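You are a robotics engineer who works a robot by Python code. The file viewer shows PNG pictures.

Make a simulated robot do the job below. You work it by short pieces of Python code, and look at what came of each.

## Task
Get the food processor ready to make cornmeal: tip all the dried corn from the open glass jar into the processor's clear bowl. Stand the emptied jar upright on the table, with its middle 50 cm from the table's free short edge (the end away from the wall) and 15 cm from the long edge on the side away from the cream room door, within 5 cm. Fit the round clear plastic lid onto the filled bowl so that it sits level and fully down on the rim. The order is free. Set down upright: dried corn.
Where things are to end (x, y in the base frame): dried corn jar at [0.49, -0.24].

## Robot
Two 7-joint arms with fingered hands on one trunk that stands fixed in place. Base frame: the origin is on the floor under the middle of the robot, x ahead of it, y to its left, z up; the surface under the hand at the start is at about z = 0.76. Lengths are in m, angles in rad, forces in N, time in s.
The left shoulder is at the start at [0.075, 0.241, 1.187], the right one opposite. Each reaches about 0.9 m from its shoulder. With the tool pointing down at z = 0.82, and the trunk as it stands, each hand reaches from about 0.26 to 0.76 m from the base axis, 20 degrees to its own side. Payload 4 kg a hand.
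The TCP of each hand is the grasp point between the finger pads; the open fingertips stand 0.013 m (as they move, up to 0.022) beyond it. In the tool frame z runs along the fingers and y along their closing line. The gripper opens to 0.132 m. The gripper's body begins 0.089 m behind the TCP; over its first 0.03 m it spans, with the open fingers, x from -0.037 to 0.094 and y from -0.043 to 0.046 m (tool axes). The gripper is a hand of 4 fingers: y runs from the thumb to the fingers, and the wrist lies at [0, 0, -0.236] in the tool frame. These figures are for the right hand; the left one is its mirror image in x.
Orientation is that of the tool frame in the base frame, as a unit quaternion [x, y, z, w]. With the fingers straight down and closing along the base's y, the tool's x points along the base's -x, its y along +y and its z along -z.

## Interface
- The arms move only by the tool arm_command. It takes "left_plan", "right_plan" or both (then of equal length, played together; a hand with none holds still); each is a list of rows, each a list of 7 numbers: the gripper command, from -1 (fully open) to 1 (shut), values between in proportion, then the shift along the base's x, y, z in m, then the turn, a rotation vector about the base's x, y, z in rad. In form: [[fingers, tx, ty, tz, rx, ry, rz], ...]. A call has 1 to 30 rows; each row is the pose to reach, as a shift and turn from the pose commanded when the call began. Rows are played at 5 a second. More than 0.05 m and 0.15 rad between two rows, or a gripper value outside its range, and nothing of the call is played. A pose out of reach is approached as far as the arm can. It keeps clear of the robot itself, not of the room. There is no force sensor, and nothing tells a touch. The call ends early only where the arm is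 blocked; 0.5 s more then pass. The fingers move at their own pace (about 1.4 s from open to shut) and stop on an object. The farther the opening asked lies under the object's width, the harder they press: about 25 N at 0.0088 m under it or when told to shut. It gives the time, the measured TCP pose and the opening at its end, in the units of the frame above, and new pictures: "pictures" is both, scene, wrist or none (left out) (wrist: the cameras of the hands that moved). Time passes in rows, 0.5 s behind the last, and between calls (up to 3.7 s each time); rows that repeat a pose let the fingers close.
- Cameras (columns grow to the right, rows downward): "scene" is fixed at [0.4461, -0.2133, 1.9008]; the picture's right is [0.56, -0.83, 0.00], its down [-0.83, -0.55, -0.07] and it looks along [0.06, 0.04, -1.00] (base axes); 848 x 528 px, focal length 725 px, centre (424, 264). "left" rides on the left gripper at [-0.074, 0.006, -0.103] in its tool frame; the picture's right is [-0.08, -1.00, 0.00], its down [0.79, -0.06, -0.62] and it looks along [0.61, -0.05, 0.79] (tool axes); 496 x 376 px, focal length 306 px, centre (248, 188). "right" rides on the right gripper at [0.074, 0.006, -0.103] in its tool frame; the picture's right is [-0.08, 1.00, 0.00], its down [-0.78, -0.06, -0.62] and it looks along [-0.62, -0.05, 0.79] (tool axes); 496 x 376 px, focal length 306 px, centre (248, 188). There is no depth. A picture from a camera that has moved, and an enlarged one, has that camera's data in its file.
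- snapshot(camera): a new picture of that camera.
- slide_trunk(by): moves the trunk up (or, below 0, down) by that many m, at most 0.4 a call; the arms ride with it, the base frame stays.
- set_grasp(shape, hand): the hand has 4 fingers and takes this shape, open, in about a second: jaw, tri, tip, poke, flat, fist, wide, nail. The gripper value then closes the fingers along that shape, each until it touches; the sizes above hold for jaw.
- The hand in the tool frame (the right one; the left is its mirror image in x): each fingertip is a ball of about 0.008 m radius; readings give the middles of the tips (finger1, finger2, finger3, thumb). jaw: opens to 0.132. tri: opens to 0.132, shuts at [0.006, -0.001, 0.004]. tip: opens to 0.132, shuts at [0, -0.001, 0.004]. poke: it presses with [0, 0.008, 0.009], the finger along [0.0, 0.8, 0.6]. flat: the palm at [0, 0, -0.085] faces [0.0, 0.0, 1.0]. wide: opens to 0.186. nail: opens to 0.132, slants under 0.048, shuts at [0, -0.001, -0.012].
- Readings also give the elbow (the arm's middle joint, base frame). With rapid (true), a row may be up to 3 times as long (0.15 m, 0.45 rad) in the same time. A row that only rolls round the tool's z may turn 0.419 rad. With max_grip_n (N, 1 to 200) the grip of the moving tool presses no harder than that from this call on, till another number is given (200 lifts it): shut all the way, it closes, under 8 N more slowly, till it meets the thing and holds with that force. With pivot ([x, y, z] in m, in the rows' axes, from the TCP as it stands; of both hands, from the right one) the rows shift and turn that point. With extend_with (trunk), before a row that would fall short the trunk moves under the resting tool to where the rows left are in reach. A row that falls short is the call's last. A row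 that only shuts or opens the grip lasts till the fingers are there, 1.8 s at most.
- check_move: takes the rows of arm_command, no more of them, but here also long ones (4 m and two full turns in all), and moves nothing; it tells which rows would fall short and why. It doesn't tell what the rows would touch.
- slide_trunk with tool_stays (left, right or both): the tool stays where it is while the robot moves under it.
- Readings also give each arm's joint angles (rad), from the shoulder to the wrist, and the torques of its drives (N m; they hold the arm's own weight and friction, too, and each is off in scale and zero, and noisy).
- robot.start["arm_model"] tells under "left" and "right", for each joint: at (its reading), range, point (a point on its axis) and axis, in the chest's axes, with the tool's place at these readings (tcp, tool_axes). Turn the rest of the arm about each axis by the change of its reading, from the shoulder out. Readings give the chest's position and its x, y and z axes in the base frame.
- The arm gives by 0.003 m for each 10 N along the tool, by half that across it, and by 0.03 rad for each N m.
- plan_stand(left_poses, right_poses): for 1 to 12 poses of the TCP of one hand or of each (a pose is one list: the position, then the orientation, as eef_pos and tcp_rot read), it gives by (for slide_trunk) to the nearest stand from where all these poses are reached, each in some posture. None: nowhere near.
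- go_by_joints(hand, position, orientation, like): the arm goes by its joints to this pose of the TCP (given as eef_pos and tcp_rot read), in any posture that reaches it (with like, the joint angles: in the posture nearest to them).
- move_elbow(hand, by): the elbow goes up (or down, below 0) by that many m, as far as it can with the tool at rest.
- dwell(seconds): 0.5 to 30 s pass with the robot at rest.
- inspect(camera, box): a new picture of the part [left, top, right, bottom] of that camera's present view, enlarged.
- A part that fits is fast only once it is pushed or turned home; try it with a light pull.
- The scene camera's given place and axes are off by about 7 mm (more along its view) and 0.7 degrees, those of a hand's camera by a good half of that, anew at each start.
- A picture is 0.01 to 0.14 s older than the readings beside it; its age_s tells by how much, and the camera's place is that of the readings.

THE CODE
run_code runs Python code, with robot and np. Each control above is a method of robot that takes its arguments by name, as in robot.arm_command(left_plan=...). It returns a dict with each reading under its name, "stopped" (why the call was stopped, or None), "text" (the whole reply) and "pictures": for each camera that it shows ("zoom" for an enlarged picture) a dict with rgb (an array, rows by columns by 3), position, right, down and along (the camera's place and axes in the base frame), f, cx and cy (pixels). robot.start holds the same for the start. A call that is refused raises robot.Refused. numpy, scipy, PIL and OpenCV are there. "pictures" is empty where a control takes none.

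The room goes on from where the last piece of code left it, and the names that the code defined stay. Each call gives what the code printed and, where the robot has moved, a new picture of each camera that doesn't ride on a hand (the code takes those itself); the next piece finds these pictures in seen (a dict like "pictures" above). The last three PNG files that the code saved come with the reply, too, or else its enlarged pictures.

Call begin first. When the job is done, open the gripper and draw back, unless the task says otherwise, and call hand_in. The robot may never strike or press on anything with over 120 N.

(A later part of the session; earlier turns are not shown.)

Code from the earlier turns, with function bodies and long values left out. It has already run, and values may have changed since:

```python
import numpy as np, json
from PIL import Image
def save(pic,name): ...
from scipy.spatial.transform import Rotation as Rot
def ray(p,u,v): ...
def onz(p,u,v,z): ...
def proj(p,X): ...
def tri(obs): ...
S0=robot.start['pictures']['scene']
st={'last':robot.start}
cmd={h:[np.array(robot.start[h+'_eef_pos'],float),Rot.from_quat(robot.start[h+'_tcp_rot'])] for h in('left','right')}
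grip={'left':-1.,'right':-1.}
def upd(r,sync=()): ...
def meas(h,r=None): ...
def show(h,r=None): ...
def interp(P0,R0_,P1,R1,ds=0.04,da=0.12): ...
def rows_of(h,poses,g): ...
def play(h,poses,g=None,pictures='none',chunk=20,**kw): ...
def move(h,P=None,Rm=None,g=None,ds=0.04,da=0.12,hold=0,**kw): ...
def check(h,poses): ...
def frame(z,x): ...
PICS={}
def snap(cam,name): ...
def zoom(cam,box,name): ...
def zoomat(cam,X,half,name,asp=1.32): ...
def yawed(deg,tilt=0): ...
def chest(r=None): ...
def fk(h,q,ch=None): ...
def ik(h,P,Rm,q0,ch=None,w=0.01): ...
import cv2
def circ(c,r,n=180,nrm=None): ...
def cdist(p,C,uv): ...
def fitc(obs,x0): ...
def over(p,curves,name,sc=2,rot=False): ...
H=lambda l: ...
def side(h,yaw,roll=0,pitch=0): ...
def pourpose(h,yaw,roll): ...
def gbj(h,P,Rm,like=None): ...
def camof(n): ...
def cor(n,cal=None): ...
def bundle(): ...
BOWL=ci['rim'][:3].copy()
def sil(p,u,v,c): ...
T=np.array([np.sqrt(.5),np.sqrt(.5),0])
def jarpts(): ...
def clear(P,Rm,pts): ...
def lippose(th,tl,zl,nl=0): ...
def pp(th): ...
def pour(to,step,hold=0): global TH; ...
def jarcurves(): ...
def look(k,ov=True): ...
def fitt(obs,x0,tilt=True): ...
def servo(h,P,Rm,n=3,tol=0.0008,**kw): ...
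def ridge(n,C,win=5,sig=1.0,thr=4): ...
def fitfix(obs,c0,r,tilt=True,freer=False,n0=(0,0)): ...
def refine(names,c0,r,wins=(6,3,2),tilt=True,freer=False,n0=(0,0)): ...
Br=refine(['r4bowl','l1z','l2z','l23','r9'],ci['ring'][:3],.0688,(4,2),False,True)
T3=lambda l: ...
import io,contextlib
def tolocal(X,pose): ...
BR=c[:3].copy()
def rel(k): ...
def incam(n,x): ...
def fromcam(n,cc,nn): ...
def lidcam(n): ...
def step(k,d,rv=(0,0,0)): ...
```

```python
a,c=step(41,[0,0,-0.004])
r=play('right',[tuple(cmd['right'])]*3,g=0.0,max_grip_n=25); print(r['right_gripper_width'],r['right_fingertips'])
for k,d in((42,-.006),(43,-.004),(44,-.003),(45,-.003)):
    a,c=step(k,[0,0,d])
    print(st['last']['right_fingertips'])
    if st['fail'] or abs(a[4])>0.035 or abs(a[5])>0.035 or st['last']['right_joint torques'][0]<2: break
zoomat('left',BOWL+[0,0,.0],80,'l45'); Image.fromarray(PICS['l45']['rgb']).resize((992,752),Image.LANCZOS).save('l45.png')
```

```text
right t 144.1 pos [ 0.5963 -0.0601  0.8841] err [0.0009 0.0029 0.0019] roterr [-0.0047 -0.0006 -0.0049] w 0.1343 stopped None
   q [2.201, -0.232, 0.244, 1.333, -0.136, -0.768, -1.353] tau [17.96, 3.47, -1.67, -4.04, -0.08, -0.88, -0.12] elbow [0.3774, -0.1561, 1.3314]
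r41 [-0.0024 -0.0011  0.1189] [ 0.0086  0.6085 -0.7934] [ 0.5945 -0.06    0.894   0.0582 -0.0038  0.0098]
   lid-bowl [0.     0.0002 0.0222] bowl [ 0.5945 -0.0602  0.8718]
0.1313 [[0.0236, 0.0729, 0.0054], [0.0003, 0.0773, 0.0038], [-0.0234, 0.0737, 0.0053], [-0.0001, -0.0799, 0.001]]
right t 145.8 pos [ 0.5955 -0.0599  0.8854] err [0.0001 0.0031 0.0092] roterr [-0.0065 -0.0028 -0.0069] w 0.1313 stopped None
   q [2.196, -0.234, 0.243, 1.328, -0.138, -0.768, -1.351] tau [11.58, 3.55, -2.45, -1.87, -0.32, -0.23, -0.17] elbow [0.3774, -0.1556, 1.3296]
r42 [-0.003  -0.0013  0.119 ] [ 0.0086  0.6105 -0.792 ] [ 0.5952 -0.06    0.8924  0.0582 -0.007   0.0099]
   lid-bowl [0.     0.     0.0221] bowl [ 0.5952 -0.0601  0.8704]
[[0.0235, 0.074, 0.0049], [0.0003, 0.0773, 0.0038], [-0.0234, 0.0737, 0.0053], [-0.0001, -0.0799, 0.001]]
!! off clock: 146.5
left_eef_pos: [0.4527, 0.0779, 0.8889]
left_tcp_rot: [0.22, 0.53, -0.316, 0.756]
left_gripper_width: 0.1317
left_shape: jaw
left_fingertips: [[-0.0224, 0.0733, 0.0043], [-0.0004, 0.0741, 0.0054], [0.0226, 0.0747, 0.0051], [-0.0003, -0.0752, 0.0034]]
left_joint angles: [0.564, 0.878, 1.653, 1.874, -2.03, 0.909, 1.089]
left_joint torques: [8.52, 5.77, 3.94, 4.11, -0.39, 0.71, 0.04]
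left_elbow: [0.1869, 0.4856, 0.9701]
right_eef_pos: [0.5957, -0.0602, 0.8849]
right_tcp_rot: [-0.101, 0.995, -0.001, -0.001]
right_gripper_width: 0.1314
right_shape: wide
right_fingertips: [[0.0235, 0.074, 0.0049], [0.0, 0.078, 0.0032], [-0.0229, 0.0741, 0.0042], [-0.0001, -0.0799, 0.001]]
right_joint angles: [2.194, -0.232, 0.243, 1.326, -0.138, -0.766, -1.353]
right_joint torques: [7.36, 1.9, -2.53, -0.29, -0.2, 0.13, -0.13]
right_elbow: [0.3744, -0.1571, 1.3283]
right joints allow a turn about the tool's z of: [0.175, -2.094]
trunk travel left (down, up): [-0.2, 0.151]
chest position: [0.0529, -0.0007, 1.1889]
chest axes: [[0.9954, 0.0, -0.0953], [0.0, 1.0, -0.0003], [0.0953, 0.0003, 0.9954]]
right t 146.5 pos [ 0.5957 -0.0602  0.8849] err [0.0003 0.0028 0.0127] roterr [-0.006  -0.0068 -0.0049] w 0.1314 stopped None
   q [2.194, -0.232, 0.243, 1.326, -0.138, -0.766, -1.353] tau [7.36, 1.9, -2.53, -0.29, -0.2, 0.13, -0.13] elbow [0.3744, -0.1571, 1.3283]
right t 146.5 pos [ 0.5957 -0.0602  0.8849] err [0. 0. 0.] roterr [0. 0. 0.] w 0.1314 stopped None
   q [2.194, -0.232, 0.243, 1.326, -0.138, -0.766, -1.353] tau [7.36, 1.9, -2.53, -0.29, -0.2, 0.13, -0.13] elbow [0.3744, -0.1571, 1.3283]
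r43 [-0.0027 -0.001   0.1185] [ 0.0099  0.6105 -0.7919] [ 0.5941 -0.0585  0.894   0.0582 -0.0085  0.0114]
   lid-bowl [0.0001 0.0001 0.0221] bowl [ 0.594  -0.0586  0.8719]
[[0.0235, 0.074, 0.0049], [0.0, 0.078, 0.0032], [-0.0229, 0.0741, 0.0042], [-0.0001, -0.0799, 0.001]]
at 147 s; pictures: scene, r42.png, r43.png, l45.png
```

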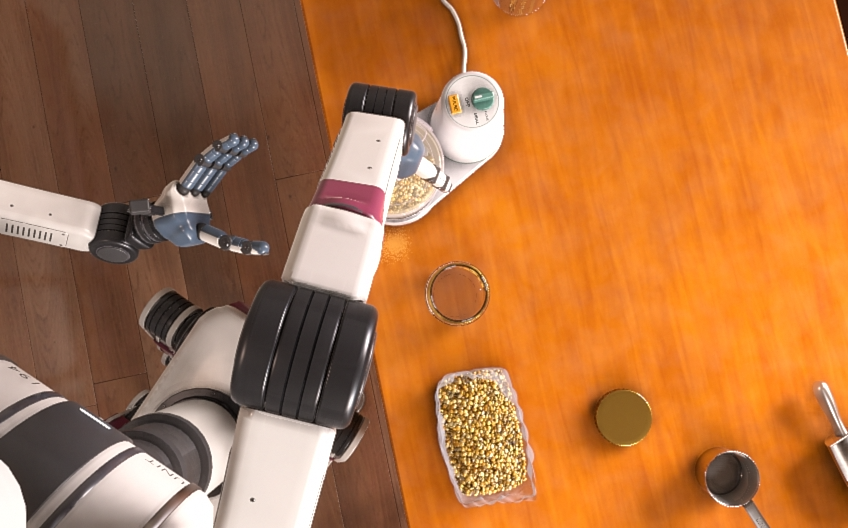

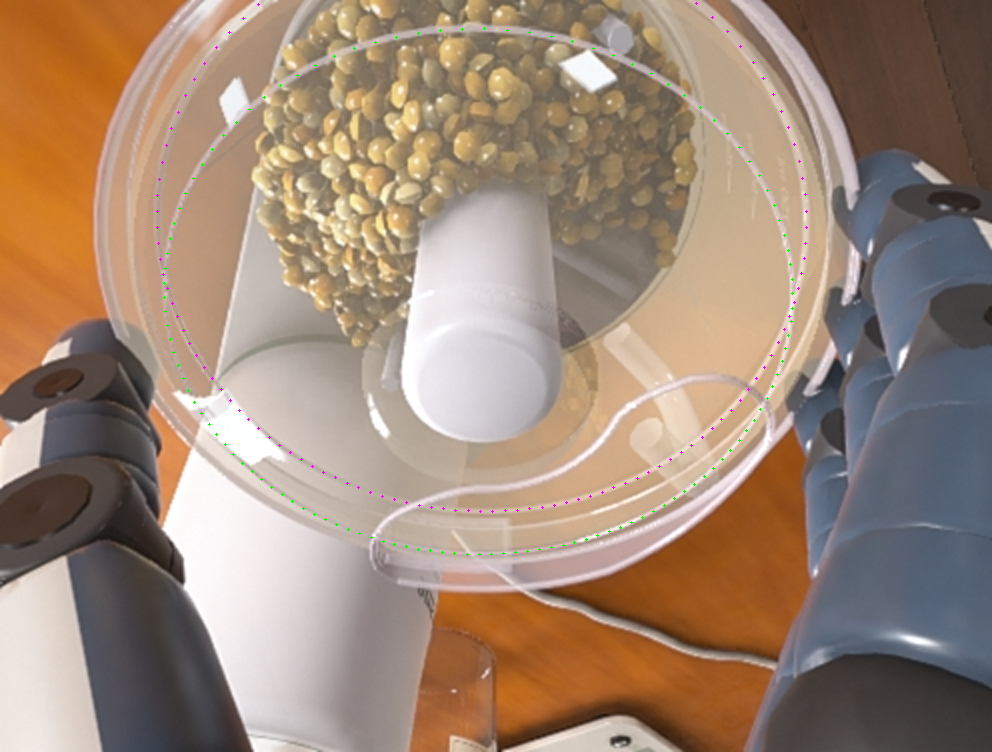

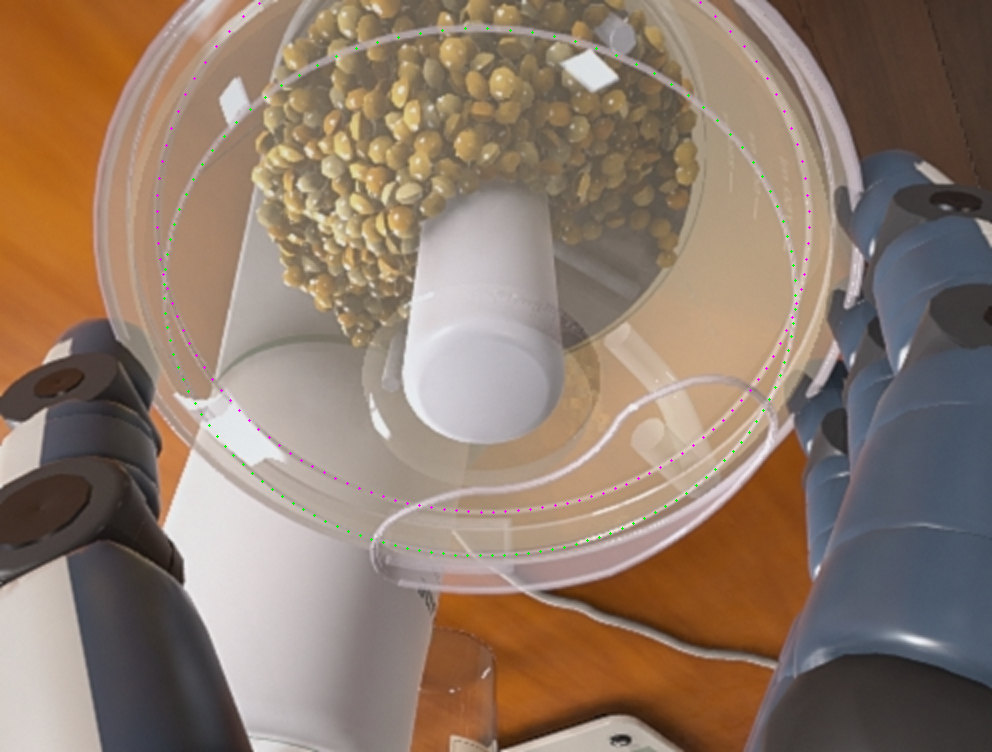

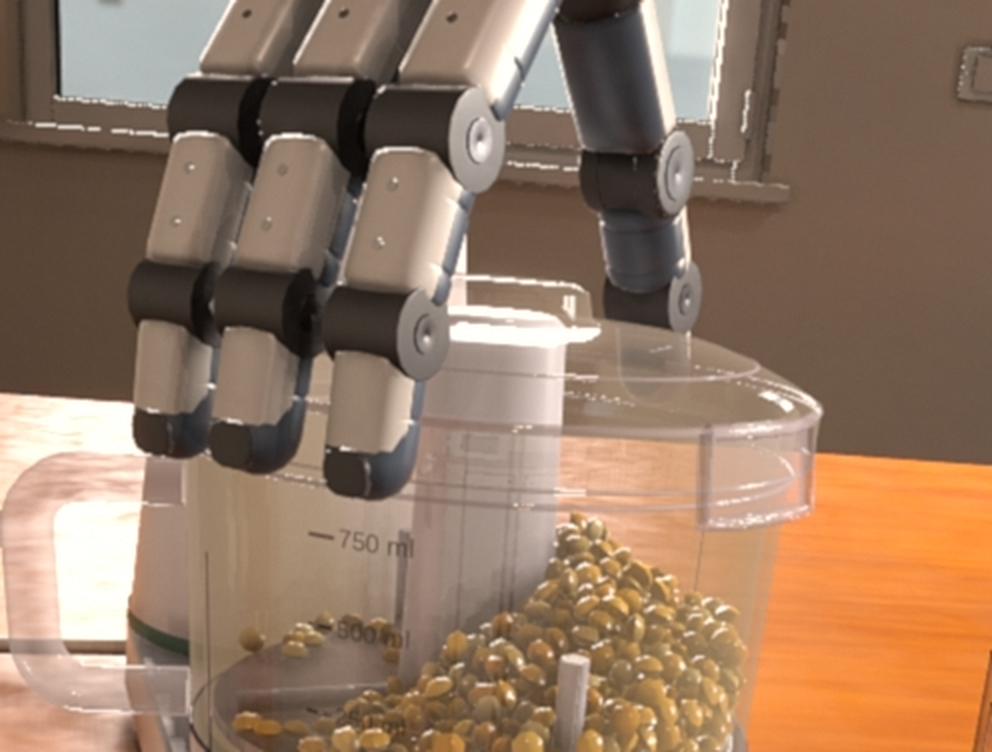

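```python
P,Rm=meas('right')
cmd['right']=[P-np.array([0.0003,0.0028,0.0127]),Rot.from_rotvec([-0.006,-0.0068,-0.0049]).inv()*Rm]
def raw(d,k,hold=1):
    n=int(np.ceil(np.linalg.norm(d)/0.002)); d=np.array(d,float)
    rows=[[grip['right'],*[float(x) for x in d*i/n],0,0,0] for i in list(range(1,n+1))+[n]*hold]
    r=robot.arm_command(right_plan=rows,pictures='none'); upd(r); cmd['right'][0]=cmd['right'][0]+d; show('right')
    snap('right',f'r{k}'); a=lidcam(f'r{k}')
    with contextlib.redirect_stdout(io.StringIO()): c=refine([f'r{k}'],BR,.0687,(4,2,1.5),False)
    print('   lid-bowl',a[:3]-c[:3],'bowl',c[:3]); return r,a,c
r,a,c=raw([0,0,-.004],46)
if not r['stopped']: r,a,c=raw([0,0,-.004],47,hold=3)
if not r['stopped']: r,a,c=raw([0,0,.018],48)
else: print(r['text'])
```

```text
right t 147.2 pos [ 0.5967 -0.0591  0.8825] err [0.0013 0.0039 0.0143] roterr [-0.004  -0.0066 -0.0049] w 0.1314 stopped None
   q [2.19, -0.232, 0.243, 1.325, -0.14, -0.764, -1.353] tau [3.86, 2.1, -2.72, 0.72, -0.3, 0.44, -0.16] elbow [0.3773, -0.1531, 1.3279]
r46 [-0.0026 -0.0008  0.1181] [ 0.0099  0.6119 -0.7909] [ 0.5948 -0.0591  0.8931  0.0582 -0.0064  0.0121]
   lid-bowl [0.0002 0.0001 0.0221] bowl [ 0.5946 -0.0592  0.8709]
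right t 148.3 pos [ 0.5968 -0.0591  0.882 ] err [0.0014 0.0039 0.0178] roterr [-0.0038 -0.0086 -0.0049] w 0.1313 stopped None
   q [2.189, -0.23, 0.243, 1.323, -0.14, -0.763, -1.353] tau [1.42, 1.1, -3.19, 1.93, -0.33, 0.6, -0.13] elbow [0.3779, -0.1559, 1.3285]
r47 [-0.0026 -0.0005  0.1177] [ 0.0137  0.6125 -0.7904] [ 0.596  -0.0595  0.8932  0.0582 -0.009   0.0135]
   lid-bowl [0.0002 0.0001 0.0222] bowl [ 0.5959 -0.0596  0.8711]
right t 150.4 pos [ 0.5959 -0.0601  0.8854] err [0.0005 0.0029 0.0032] roterr [-0.0108  0.0007 -0.0049] w 0.1313 stopped None
   q [2.201, -0.234, 0.244, 1.328, -0.141, -0.773, -1.349] tau [17.39, 4.34, -1.98, -4.99, -0.15, -0.11, -0.14] elbow [0.3757, -0.1548, 1.3291]
r48 [-0.0026 -0.0017  0.1194] [ 0.0038  0.6097 -0.7927] [ 0.5948 -0.0591  0.8942  0.0582 -0.0046  0.0078]
   lid-bowl [0.0002 0.     0.0221] bowl [ 0.5946 -0.0591  0.8721]
at 150 s; pictures: scene, r46.png, r47.png, r48.png
```

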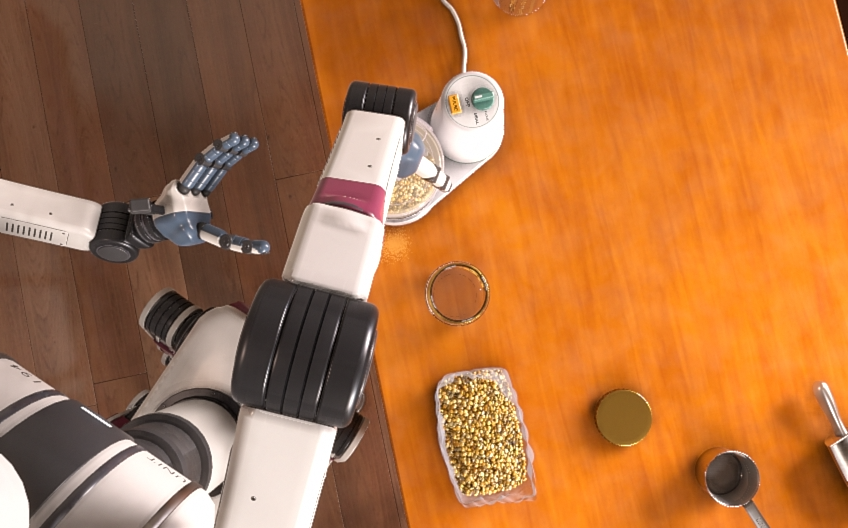

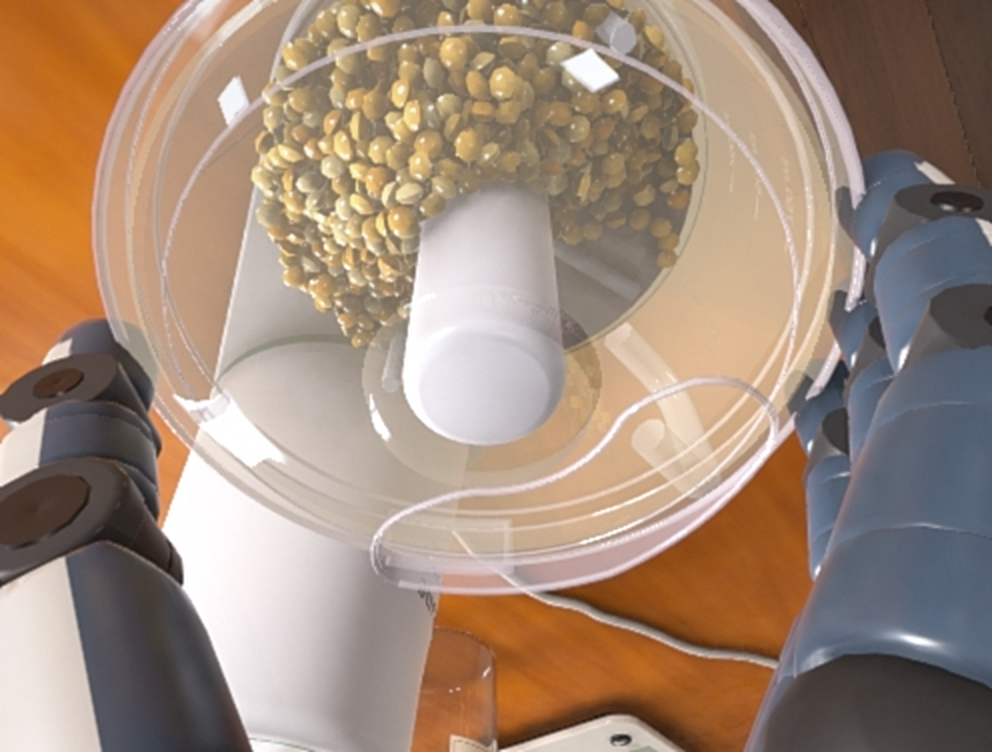

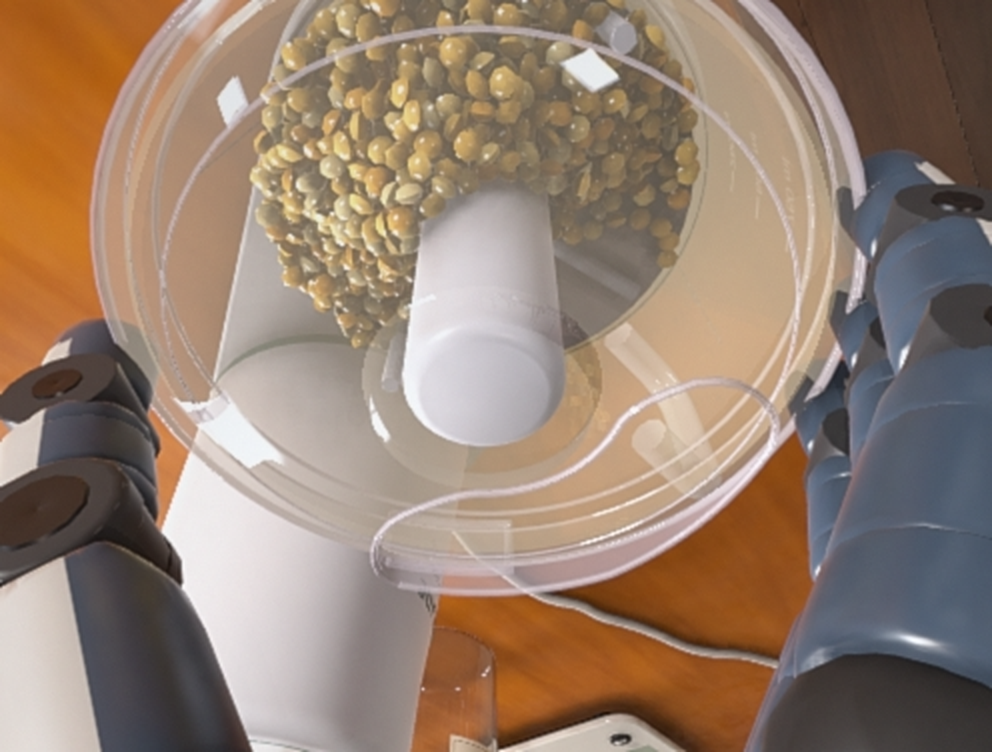

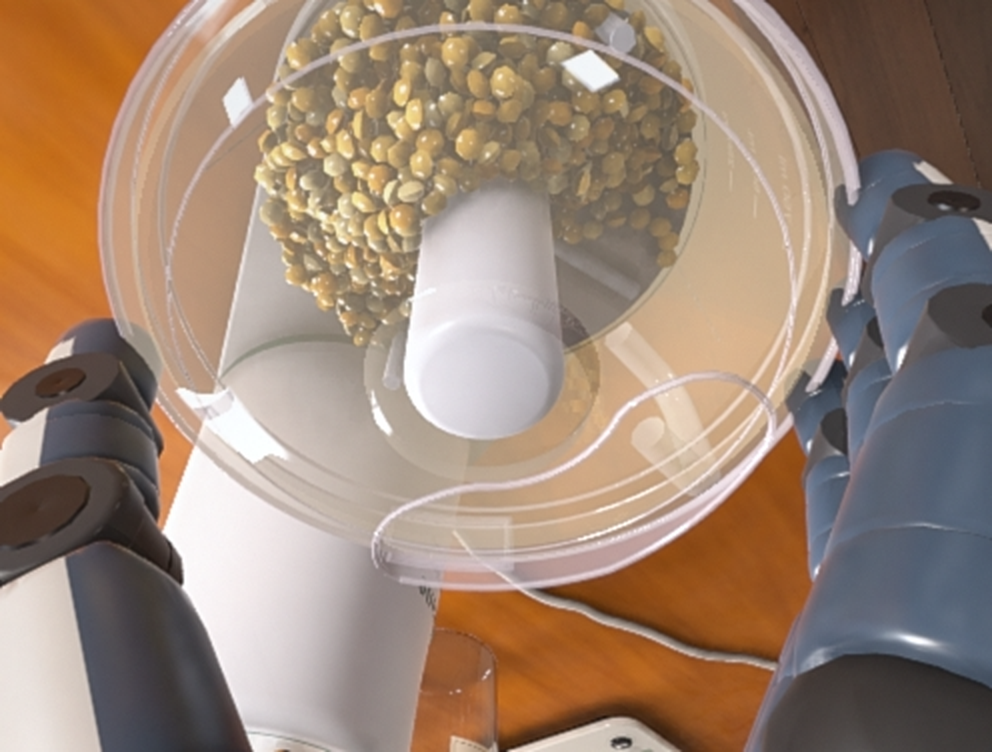

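```python
for k in(49,50,51):
    r,a,c=raw([0,0,.002],k)
    if a[2]-c[2]>0.023: break
```

```text
right t 150.9 pos [ 0.5958 -0.0602  0.8859] err [0.0004 0.0028 0.0017] roterr [-0.0088  0.0009 -0.0049] w 0.1313 stopped None
   q [2.203, -0.23, 0.246, 1.333, -0.14, -0.771, -1.349] tau [18.6, 5.13, -1.78, -4.63, -0.26, -0.51, -0.2] elbow [0.378, -0.1549, 1.3279]
r49 [-0.0025 -0.0018  0.1197] [ 0.0018  0.6102 -0.7923] [ 0.595  -0.0603  0.8928  0.0582 -0.0017  0.0044]
   lid-bowl [ 0.0002 -0.      0.0223] bowl [ 0.5948 -0.0603  0.8705]
right t 151.5 pos [ 0.5953 -0.0612  0.8886] err [-0.0001  0.0018  0.0024] roterr [-0.0046 -0.0006 -0.0029] w 0.1313 stopped None
   q [2.206, -0.229, 0.248, 1.333, -0.14, -0.775, -1.351] tau [19.37, 5.16, -2.04, -4.39, -0.3, -0.62, -0.17] elbow [0.3772, -0.1575, 1.3341]
r50 [-0.0025 -0.0019  0.1198] [-0.0012  0.6106 -0.7919] [ 0.5957 -0.0595  0.8956  0.0582 -0.0006 -0.001 ]
   lid-bowl [ 0.0001 -0.      0.0238] bowl [ 0.5956 -0.0595  0.8718]
at 151 s; pictures: scene, r49.png, r50.png
```

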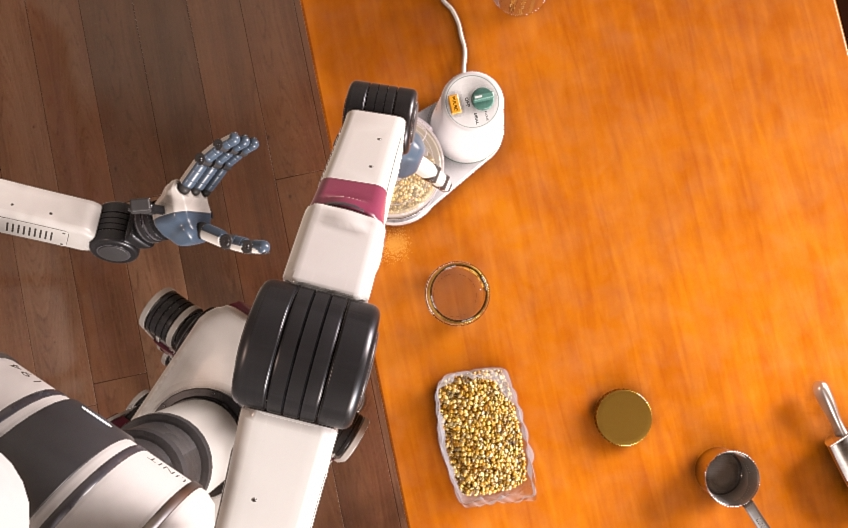

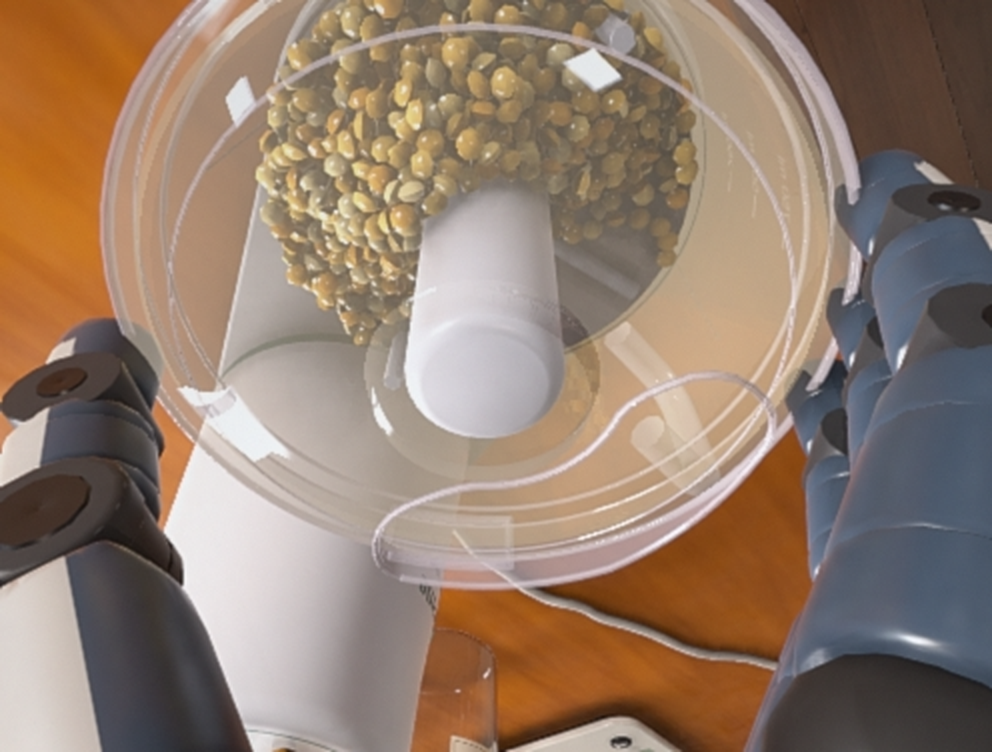

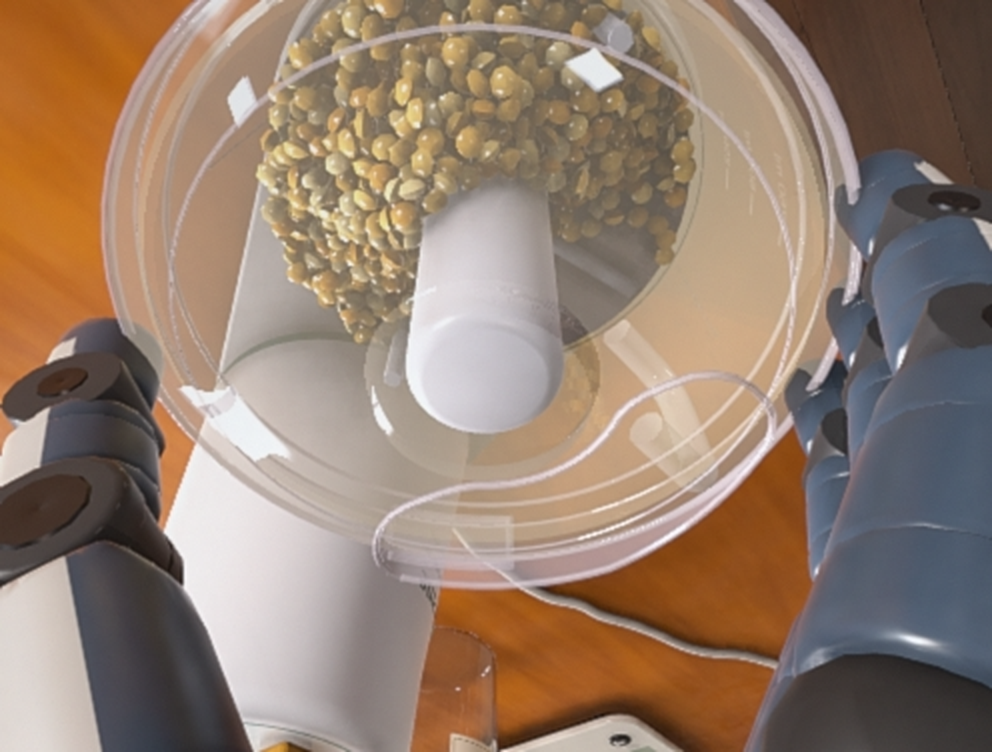

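```python
r,a,c=raw([0,0,-.014],52,hold=3)
r,a,c=raw([0,0,.008],53)
r=play('right',[tuple(cmd['right'])]*3,g=-0.62); print(r['right_gripper_width'])
r=play('right',[tuple(cmd['right'])]*3,g=-0.8); print(r['right_gripper_width'],r['right_fingertips'])
r,a,c=raw([0,0,.01],54)
move('right',cmd['right'][0]+[0,0,.10],ds=0.015)
move('right',[0.56,-0.28,1.08],yawed(45,0),ds=0.03)
snap('right','r55')
zoom('scene',[330,90,460,235],'s55')
zoomat('left',BOWL+[0,0,.0],80,'l55'); Image.fromarray(PICS['l55']['rgb']).resize((992,752),Image.LANCZOS).save('l55.png')
```

```text
right t 153.5 pos [ 0.5955 -0.0599  0.8841] err [0.0001 0.0031 0.0119] roterr [-0.0102 -0.0052 -0.0049] w 0.1313 stopped None
   q [2.192, -0.232, 0.244, 1.323, -0.143, -0.77, -1.347] tau [7.3, 1.69, -1.26, -0.76, 0.14, 0.72, -0.12] elbow [0.3774, -0.1571, 1.3254]
r52 [-0.0026 -0.0011  0.1185] [ 0.0083  0.6101 -0.7923] [ 0.5954 -0.0585  0.8936  0.0582 -0.0084  0.0119]
   lid-bowl [0.0002 0.0001 0.0221] bowl [ 0.5952 -0.0586  0.8715]
right t 154.8 pos [ 0.5959 -0.0601  0.8857] err [0.0005 0.0029 0.0055] roterr [-0.0124 -0.0034 -0.0049] w 0.1313 stopped None
   q [2.201, -0.232, 0.246, 1.332, -0.145, -0.77, -1.346] tau [14.65, 3.42, -2.42, -3.0, -0.27, -0.51, -0.16] elbow [0.3751, -0.1547, 1.3307]
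r53 [-0.0026 -0.0015  0.1194] [ 0.004   0.6107 -0.7918] [ 0.5951 -0.059   0.8931  0.0582 -0.004   0.0089]
   lid-bowl [0.0002 0.     0.0221] bowl [ 0.5949 -0.059   0.871 ]
0.1522
0.1673 [[0.0226, 0.0922, -0.0052], [-0.0002, 0.0907, -0.0062], [-0.023, 0.0905, -0.0058], [0.0007, -0.0927, -0.0087]]
right t 158.9 pos [ 0.5946 -0.0618  0.8921] err [-0.0008  0.0012  0.0019] roterr [-0.0066 -0.0008 -0.0029] w 0.1673 stopped None
   q [2.22, -0.234, 0.241, 1.342, -0.12, -0.778, -1.367] tau [18.62, 4.15, -0.54, -5.19, 0.25, -0.26, -0.14] elbow [0.374, -0.1559, 1.3368]
r54 [-0.0018 -0.0012  0.119 ] [ 0.0114  0.5603 -0.8282] [ 0.5941 -0.0599  0.9016  0.0582 -0.0625  0.004 ]
   lid-bowl [-0.0005 -0.0006  0.0297] bowl [ 0.5945 -0.0593  0.8718]
right t 160.8 pos [ 0.5957 -0.0618  0.9912] err [0.0003 0.0012 0.001 ] roterr [-0.0066 -0.0008 -0.0029] w 0.1673 stopped None
   q [2.403, -0.194, 0.293, 1.349, -0.11, -0.953, -1.372] tau [17.46, 4.03, -0.45, -5.99, 0.22, -0.24, -0.14] elbow [0.3422, -0.1669, 1.3887]
right t 162.8 pos [ 0.5612 -0.2791  1.0812] err [0.0012 0.0009 0.0012] roterr [-0.0011 -0.0026  0.005 ] w 0.1673 stopped None
   q [2.674, 0.304, 0.218, 1.6, -0.431, -1.052, -2.112] tau [15.59, -3.23, 1.55, -5.49, 0.14, -0.11, -0.13] elbow [0.2777, -0.3399, 1.4506]
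at 163 s; pictures: scene, r55.png, s55.png, l55.png
```

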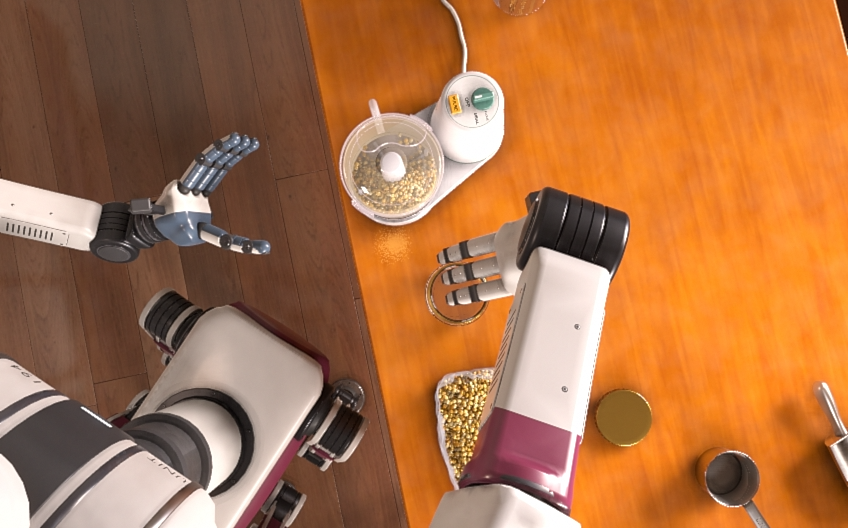

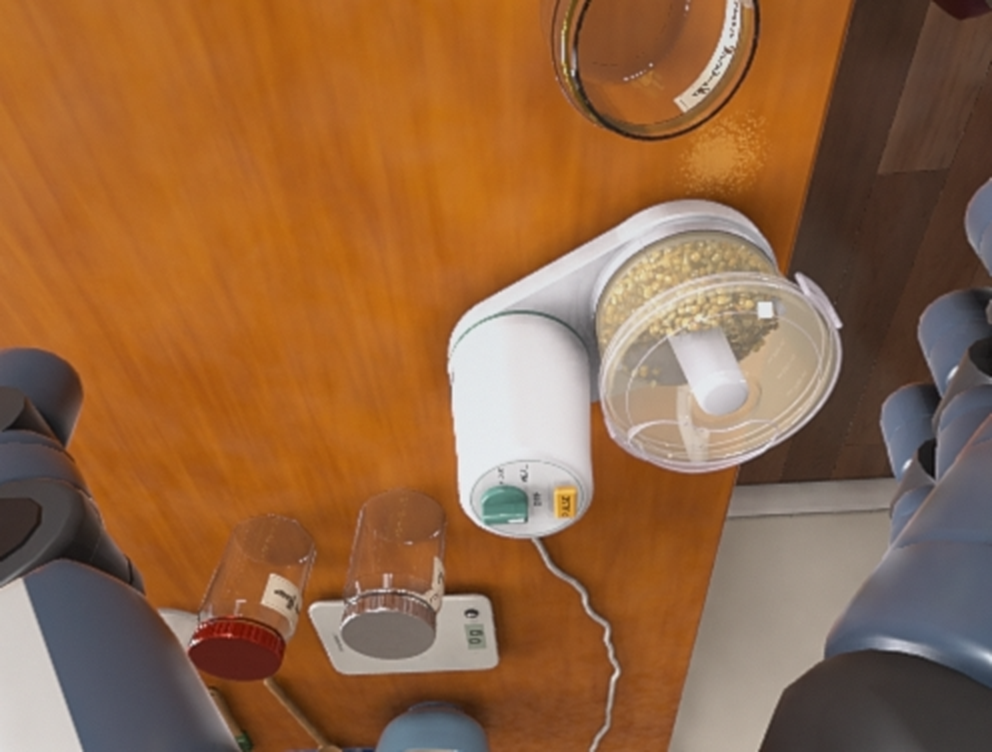

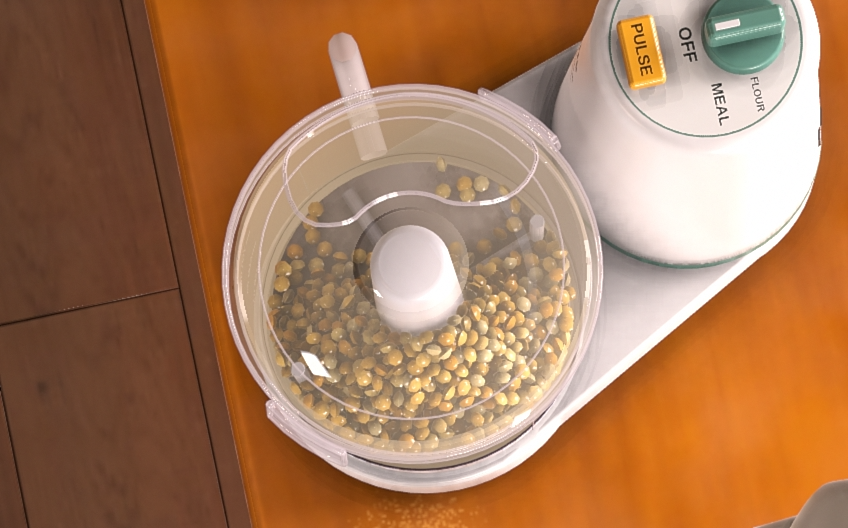

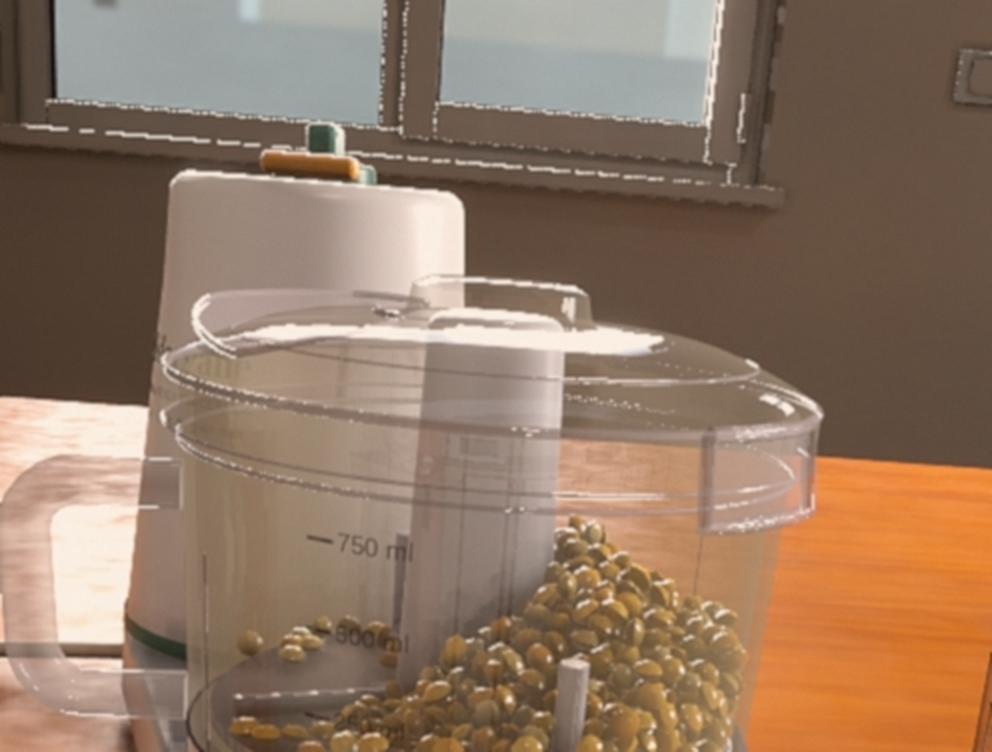

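```python
with contextlib.redirect_stdout(io.StringIO()):
    c=refine(['r54'],BR,.0687,(4,2,1.5),True); a=refine(['r54'],c[:3]+[0,0,.022],.0582,(3,2,1.5),True)
print('r54',a,c,a[:3]-c[:3])
with contextlib.redirect_stdout(io.StringIO()):
    c=refine(['l55'],Br[:3],.0687,(4,2,1.5),True); a=refine(['l55'],c[:3]+[0,0,.022],.0582,(3,2,1.5),True); t=refine(['l55'],c[:3]+[0,0,.0145],.0717,(3,2,1.5),True)
print('l55',a,t,c,a[:3]-c[:3],t[:3]-c[:3])
move('left',[0.48,0.055,0.875],side('left',-45,0,-28),ds=0.015)
p=zoomat('left',BOWL+[0,0,-.005],85,'l56'); print(p['position']); Image.fromarray(p['rgb']).resize((992,752),Image.LANCZOS).save('l56.png')
zoomat('left',BOWL+0.06*T+[0,0,-.005],32,'l56a'); zoomat('left',BOWL-0.06*T+[0,0,-.005],32,'l56b')
Image.fromarray(np.concatenate([PICS['l56a']['rgb'],PICS['l56b']['rgb']],1)).resize((1488,564),Image.LANCZOS).save('a.png')
Image.fromarray(p['rgb']).resize((992,752),Image.LANCZOS).save('l56.png')
```

```text
r54 [ 0.5947 -0.0593  0.8938  0.0582 -0.002   0.0049] [ 0.5946 -0.0592  0.8719  0.0687 -0.0006  0.006 ] [ 0.0001 -0.0001  0.0219]
l55 [ 0.5933 -0.0564  0.8943  0.0582 -0.001   0.0002] [ 0.597  -0.063   0.8867  0.0717 -0.0152  0.0013] [ 0.5972 -0.0629  0.8711  0.0687 -0.0019 -0.0055] [-0.0039  0.0065  0.0232] [-0.0002 -0.0001  0.0156]
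left t 163.9 pos [0.4789 0.0533 0.8752] err [-0.0011 -0.0017  0.0002] roterr [ 0.0009 -0.002  -0.0011] w 0.1317 stopped None
   q [0.6, 0.698, 1.63, 1.634, -2.122, 1.066, 1.185] tau [8.81, 5.12, 4.05, 4.14, -0.31, 0.66, 0.01] elbow [0.2124, 0.4367, 0.9425]
[0.393  0.1475 0.8929]
at 164 s; pictures: scene, l56b.png, a.png, l56.png
```

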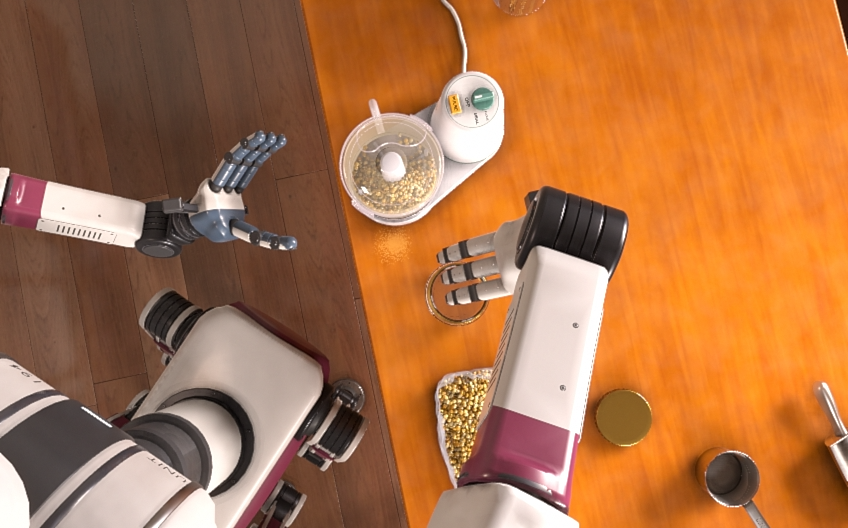

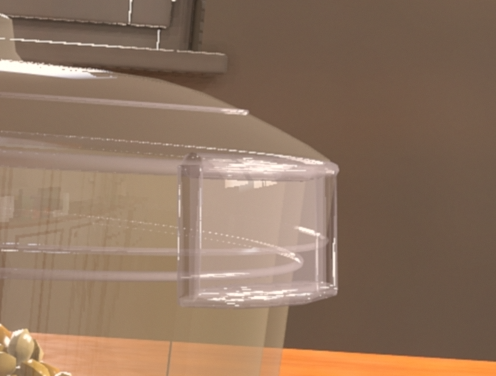

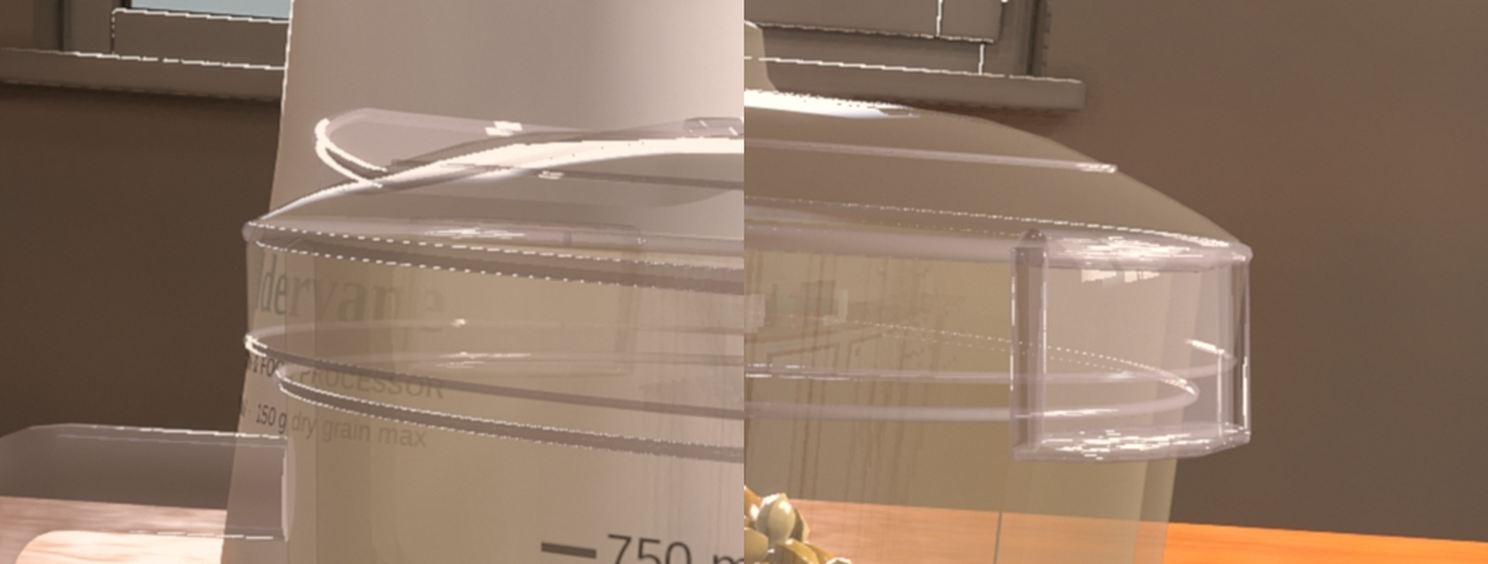

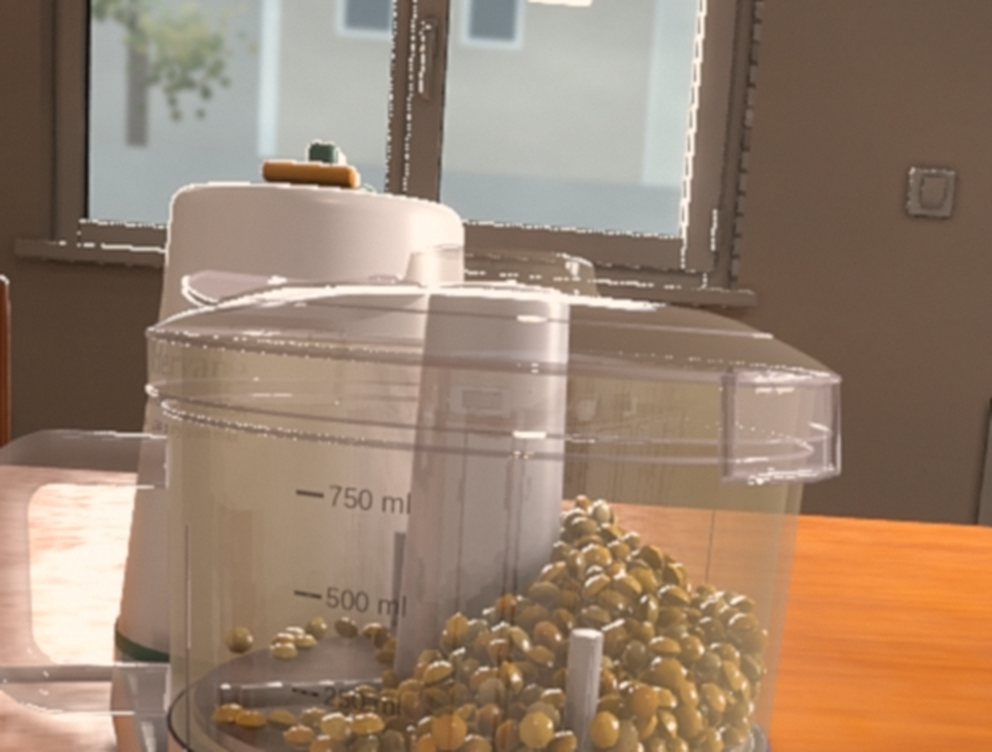

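```python
move('left',[0.42,0.14,0.93],side('left',-45,0,0),ds=0.025)
move('right',[0.50,-0.52,1.18],yawed(10,0),g=-1)
r=robot.set_grasp(shape='jaw',hand='right'); upd(r)
upd(robot.dwell(seconds=1.5))
z=zoom('scene',[250,60,560,380],'s60')
print('jar',onz(cor('s60'),*proj(cor('s60'),[.4957,-.236,.893]),.893))
over(cor('s60'),[circ([.4957,-.236,.893],.039,40),[.49,-.24,.893]],'s60',sc=1)
f=snap('scene','s61')
d=np.abs(cv2.GaussianBlur(f['rgb'],(3,3),0).astype(int)-cv2.GaussianBlur(S0['rgb'],(3,3),0)).max(2)
Image.fromarray(np.clip(d*3,0,255).astype(np.uint8)).save('diff.png')
snap('left','l61')
```

```text
left t 165.5 pos [0.4219 0.1413 0.9274] err [ 0.0019  0.0013 -0.0026] roterr [-0.0008  0.0018  0.0005] w 0.1317 stopped None
   q [0.599, 1.292, 1.688, 2.318, -1.621, 0.59, 0.827] tau [6.58, 8.23, 3.34, 3.31, -0.5, 0.7, -0.01] elbow [0.1369, 0.5633, 1.0804]
right t 167.4 pos [ 0.5001 -0.5173  1.1817] err [0.0001 0.0027 0.0017] roterr [ 0.0002 -0.002  -0.0023] w 0.1848 stopped None
   q [2.904, 0.524, -0.185, 1.326, -0.424, -1.368, -2.026] tau [11.65, -10.0, 1.75, -5.69, 0.12, -0.11, -0.1] elbow [0.2013, -0.4172, 1.4554]
jar [ 0.4957 -0.236   0.893 ]
at 170 s; pictures: scene, s61.png, diff.png, l61.png
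```

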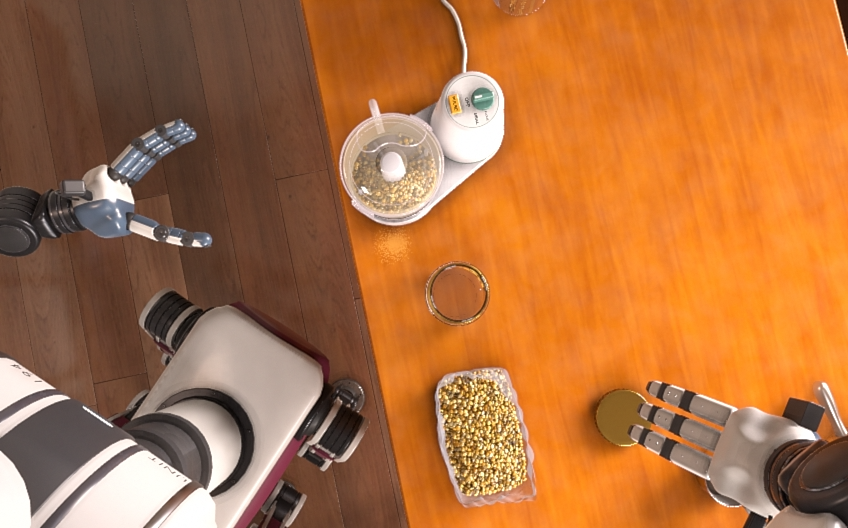

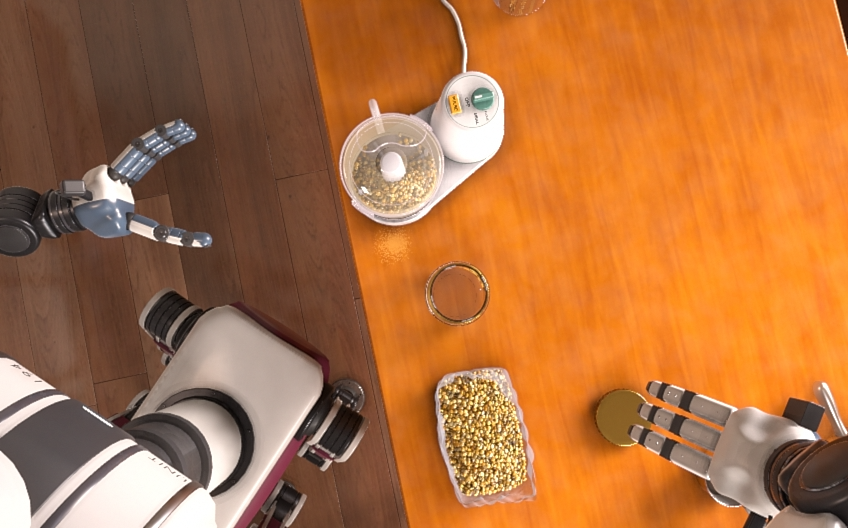

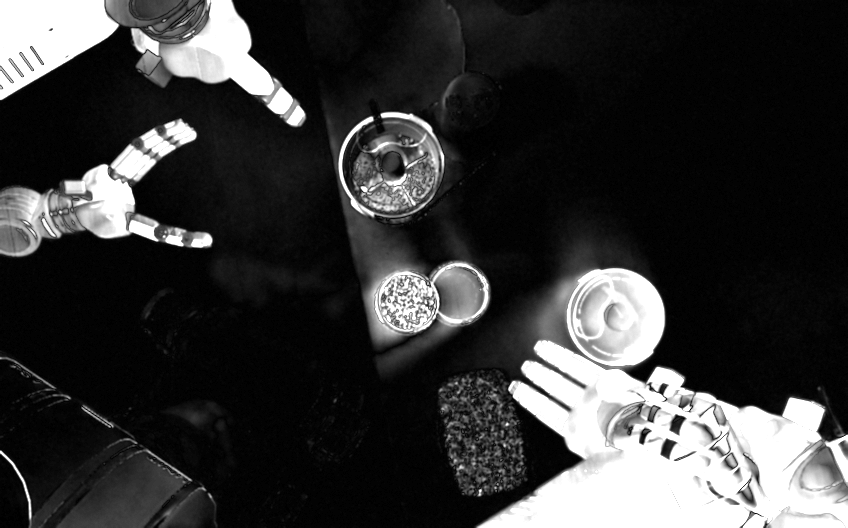

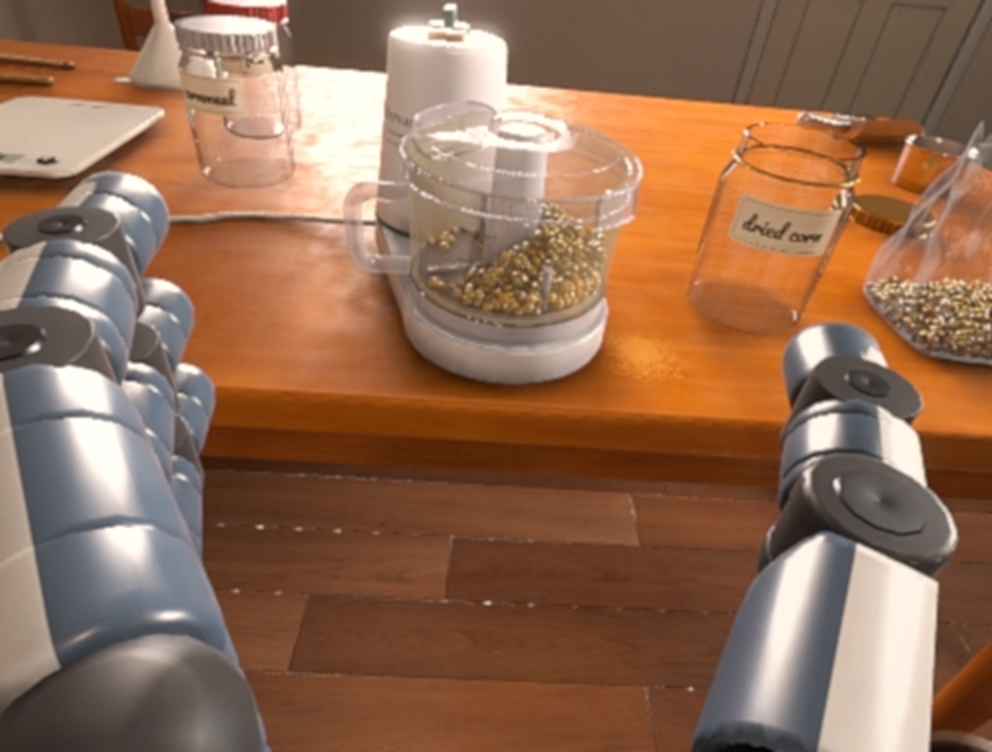

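Request:
hand_in()

```text
Handed in.
```

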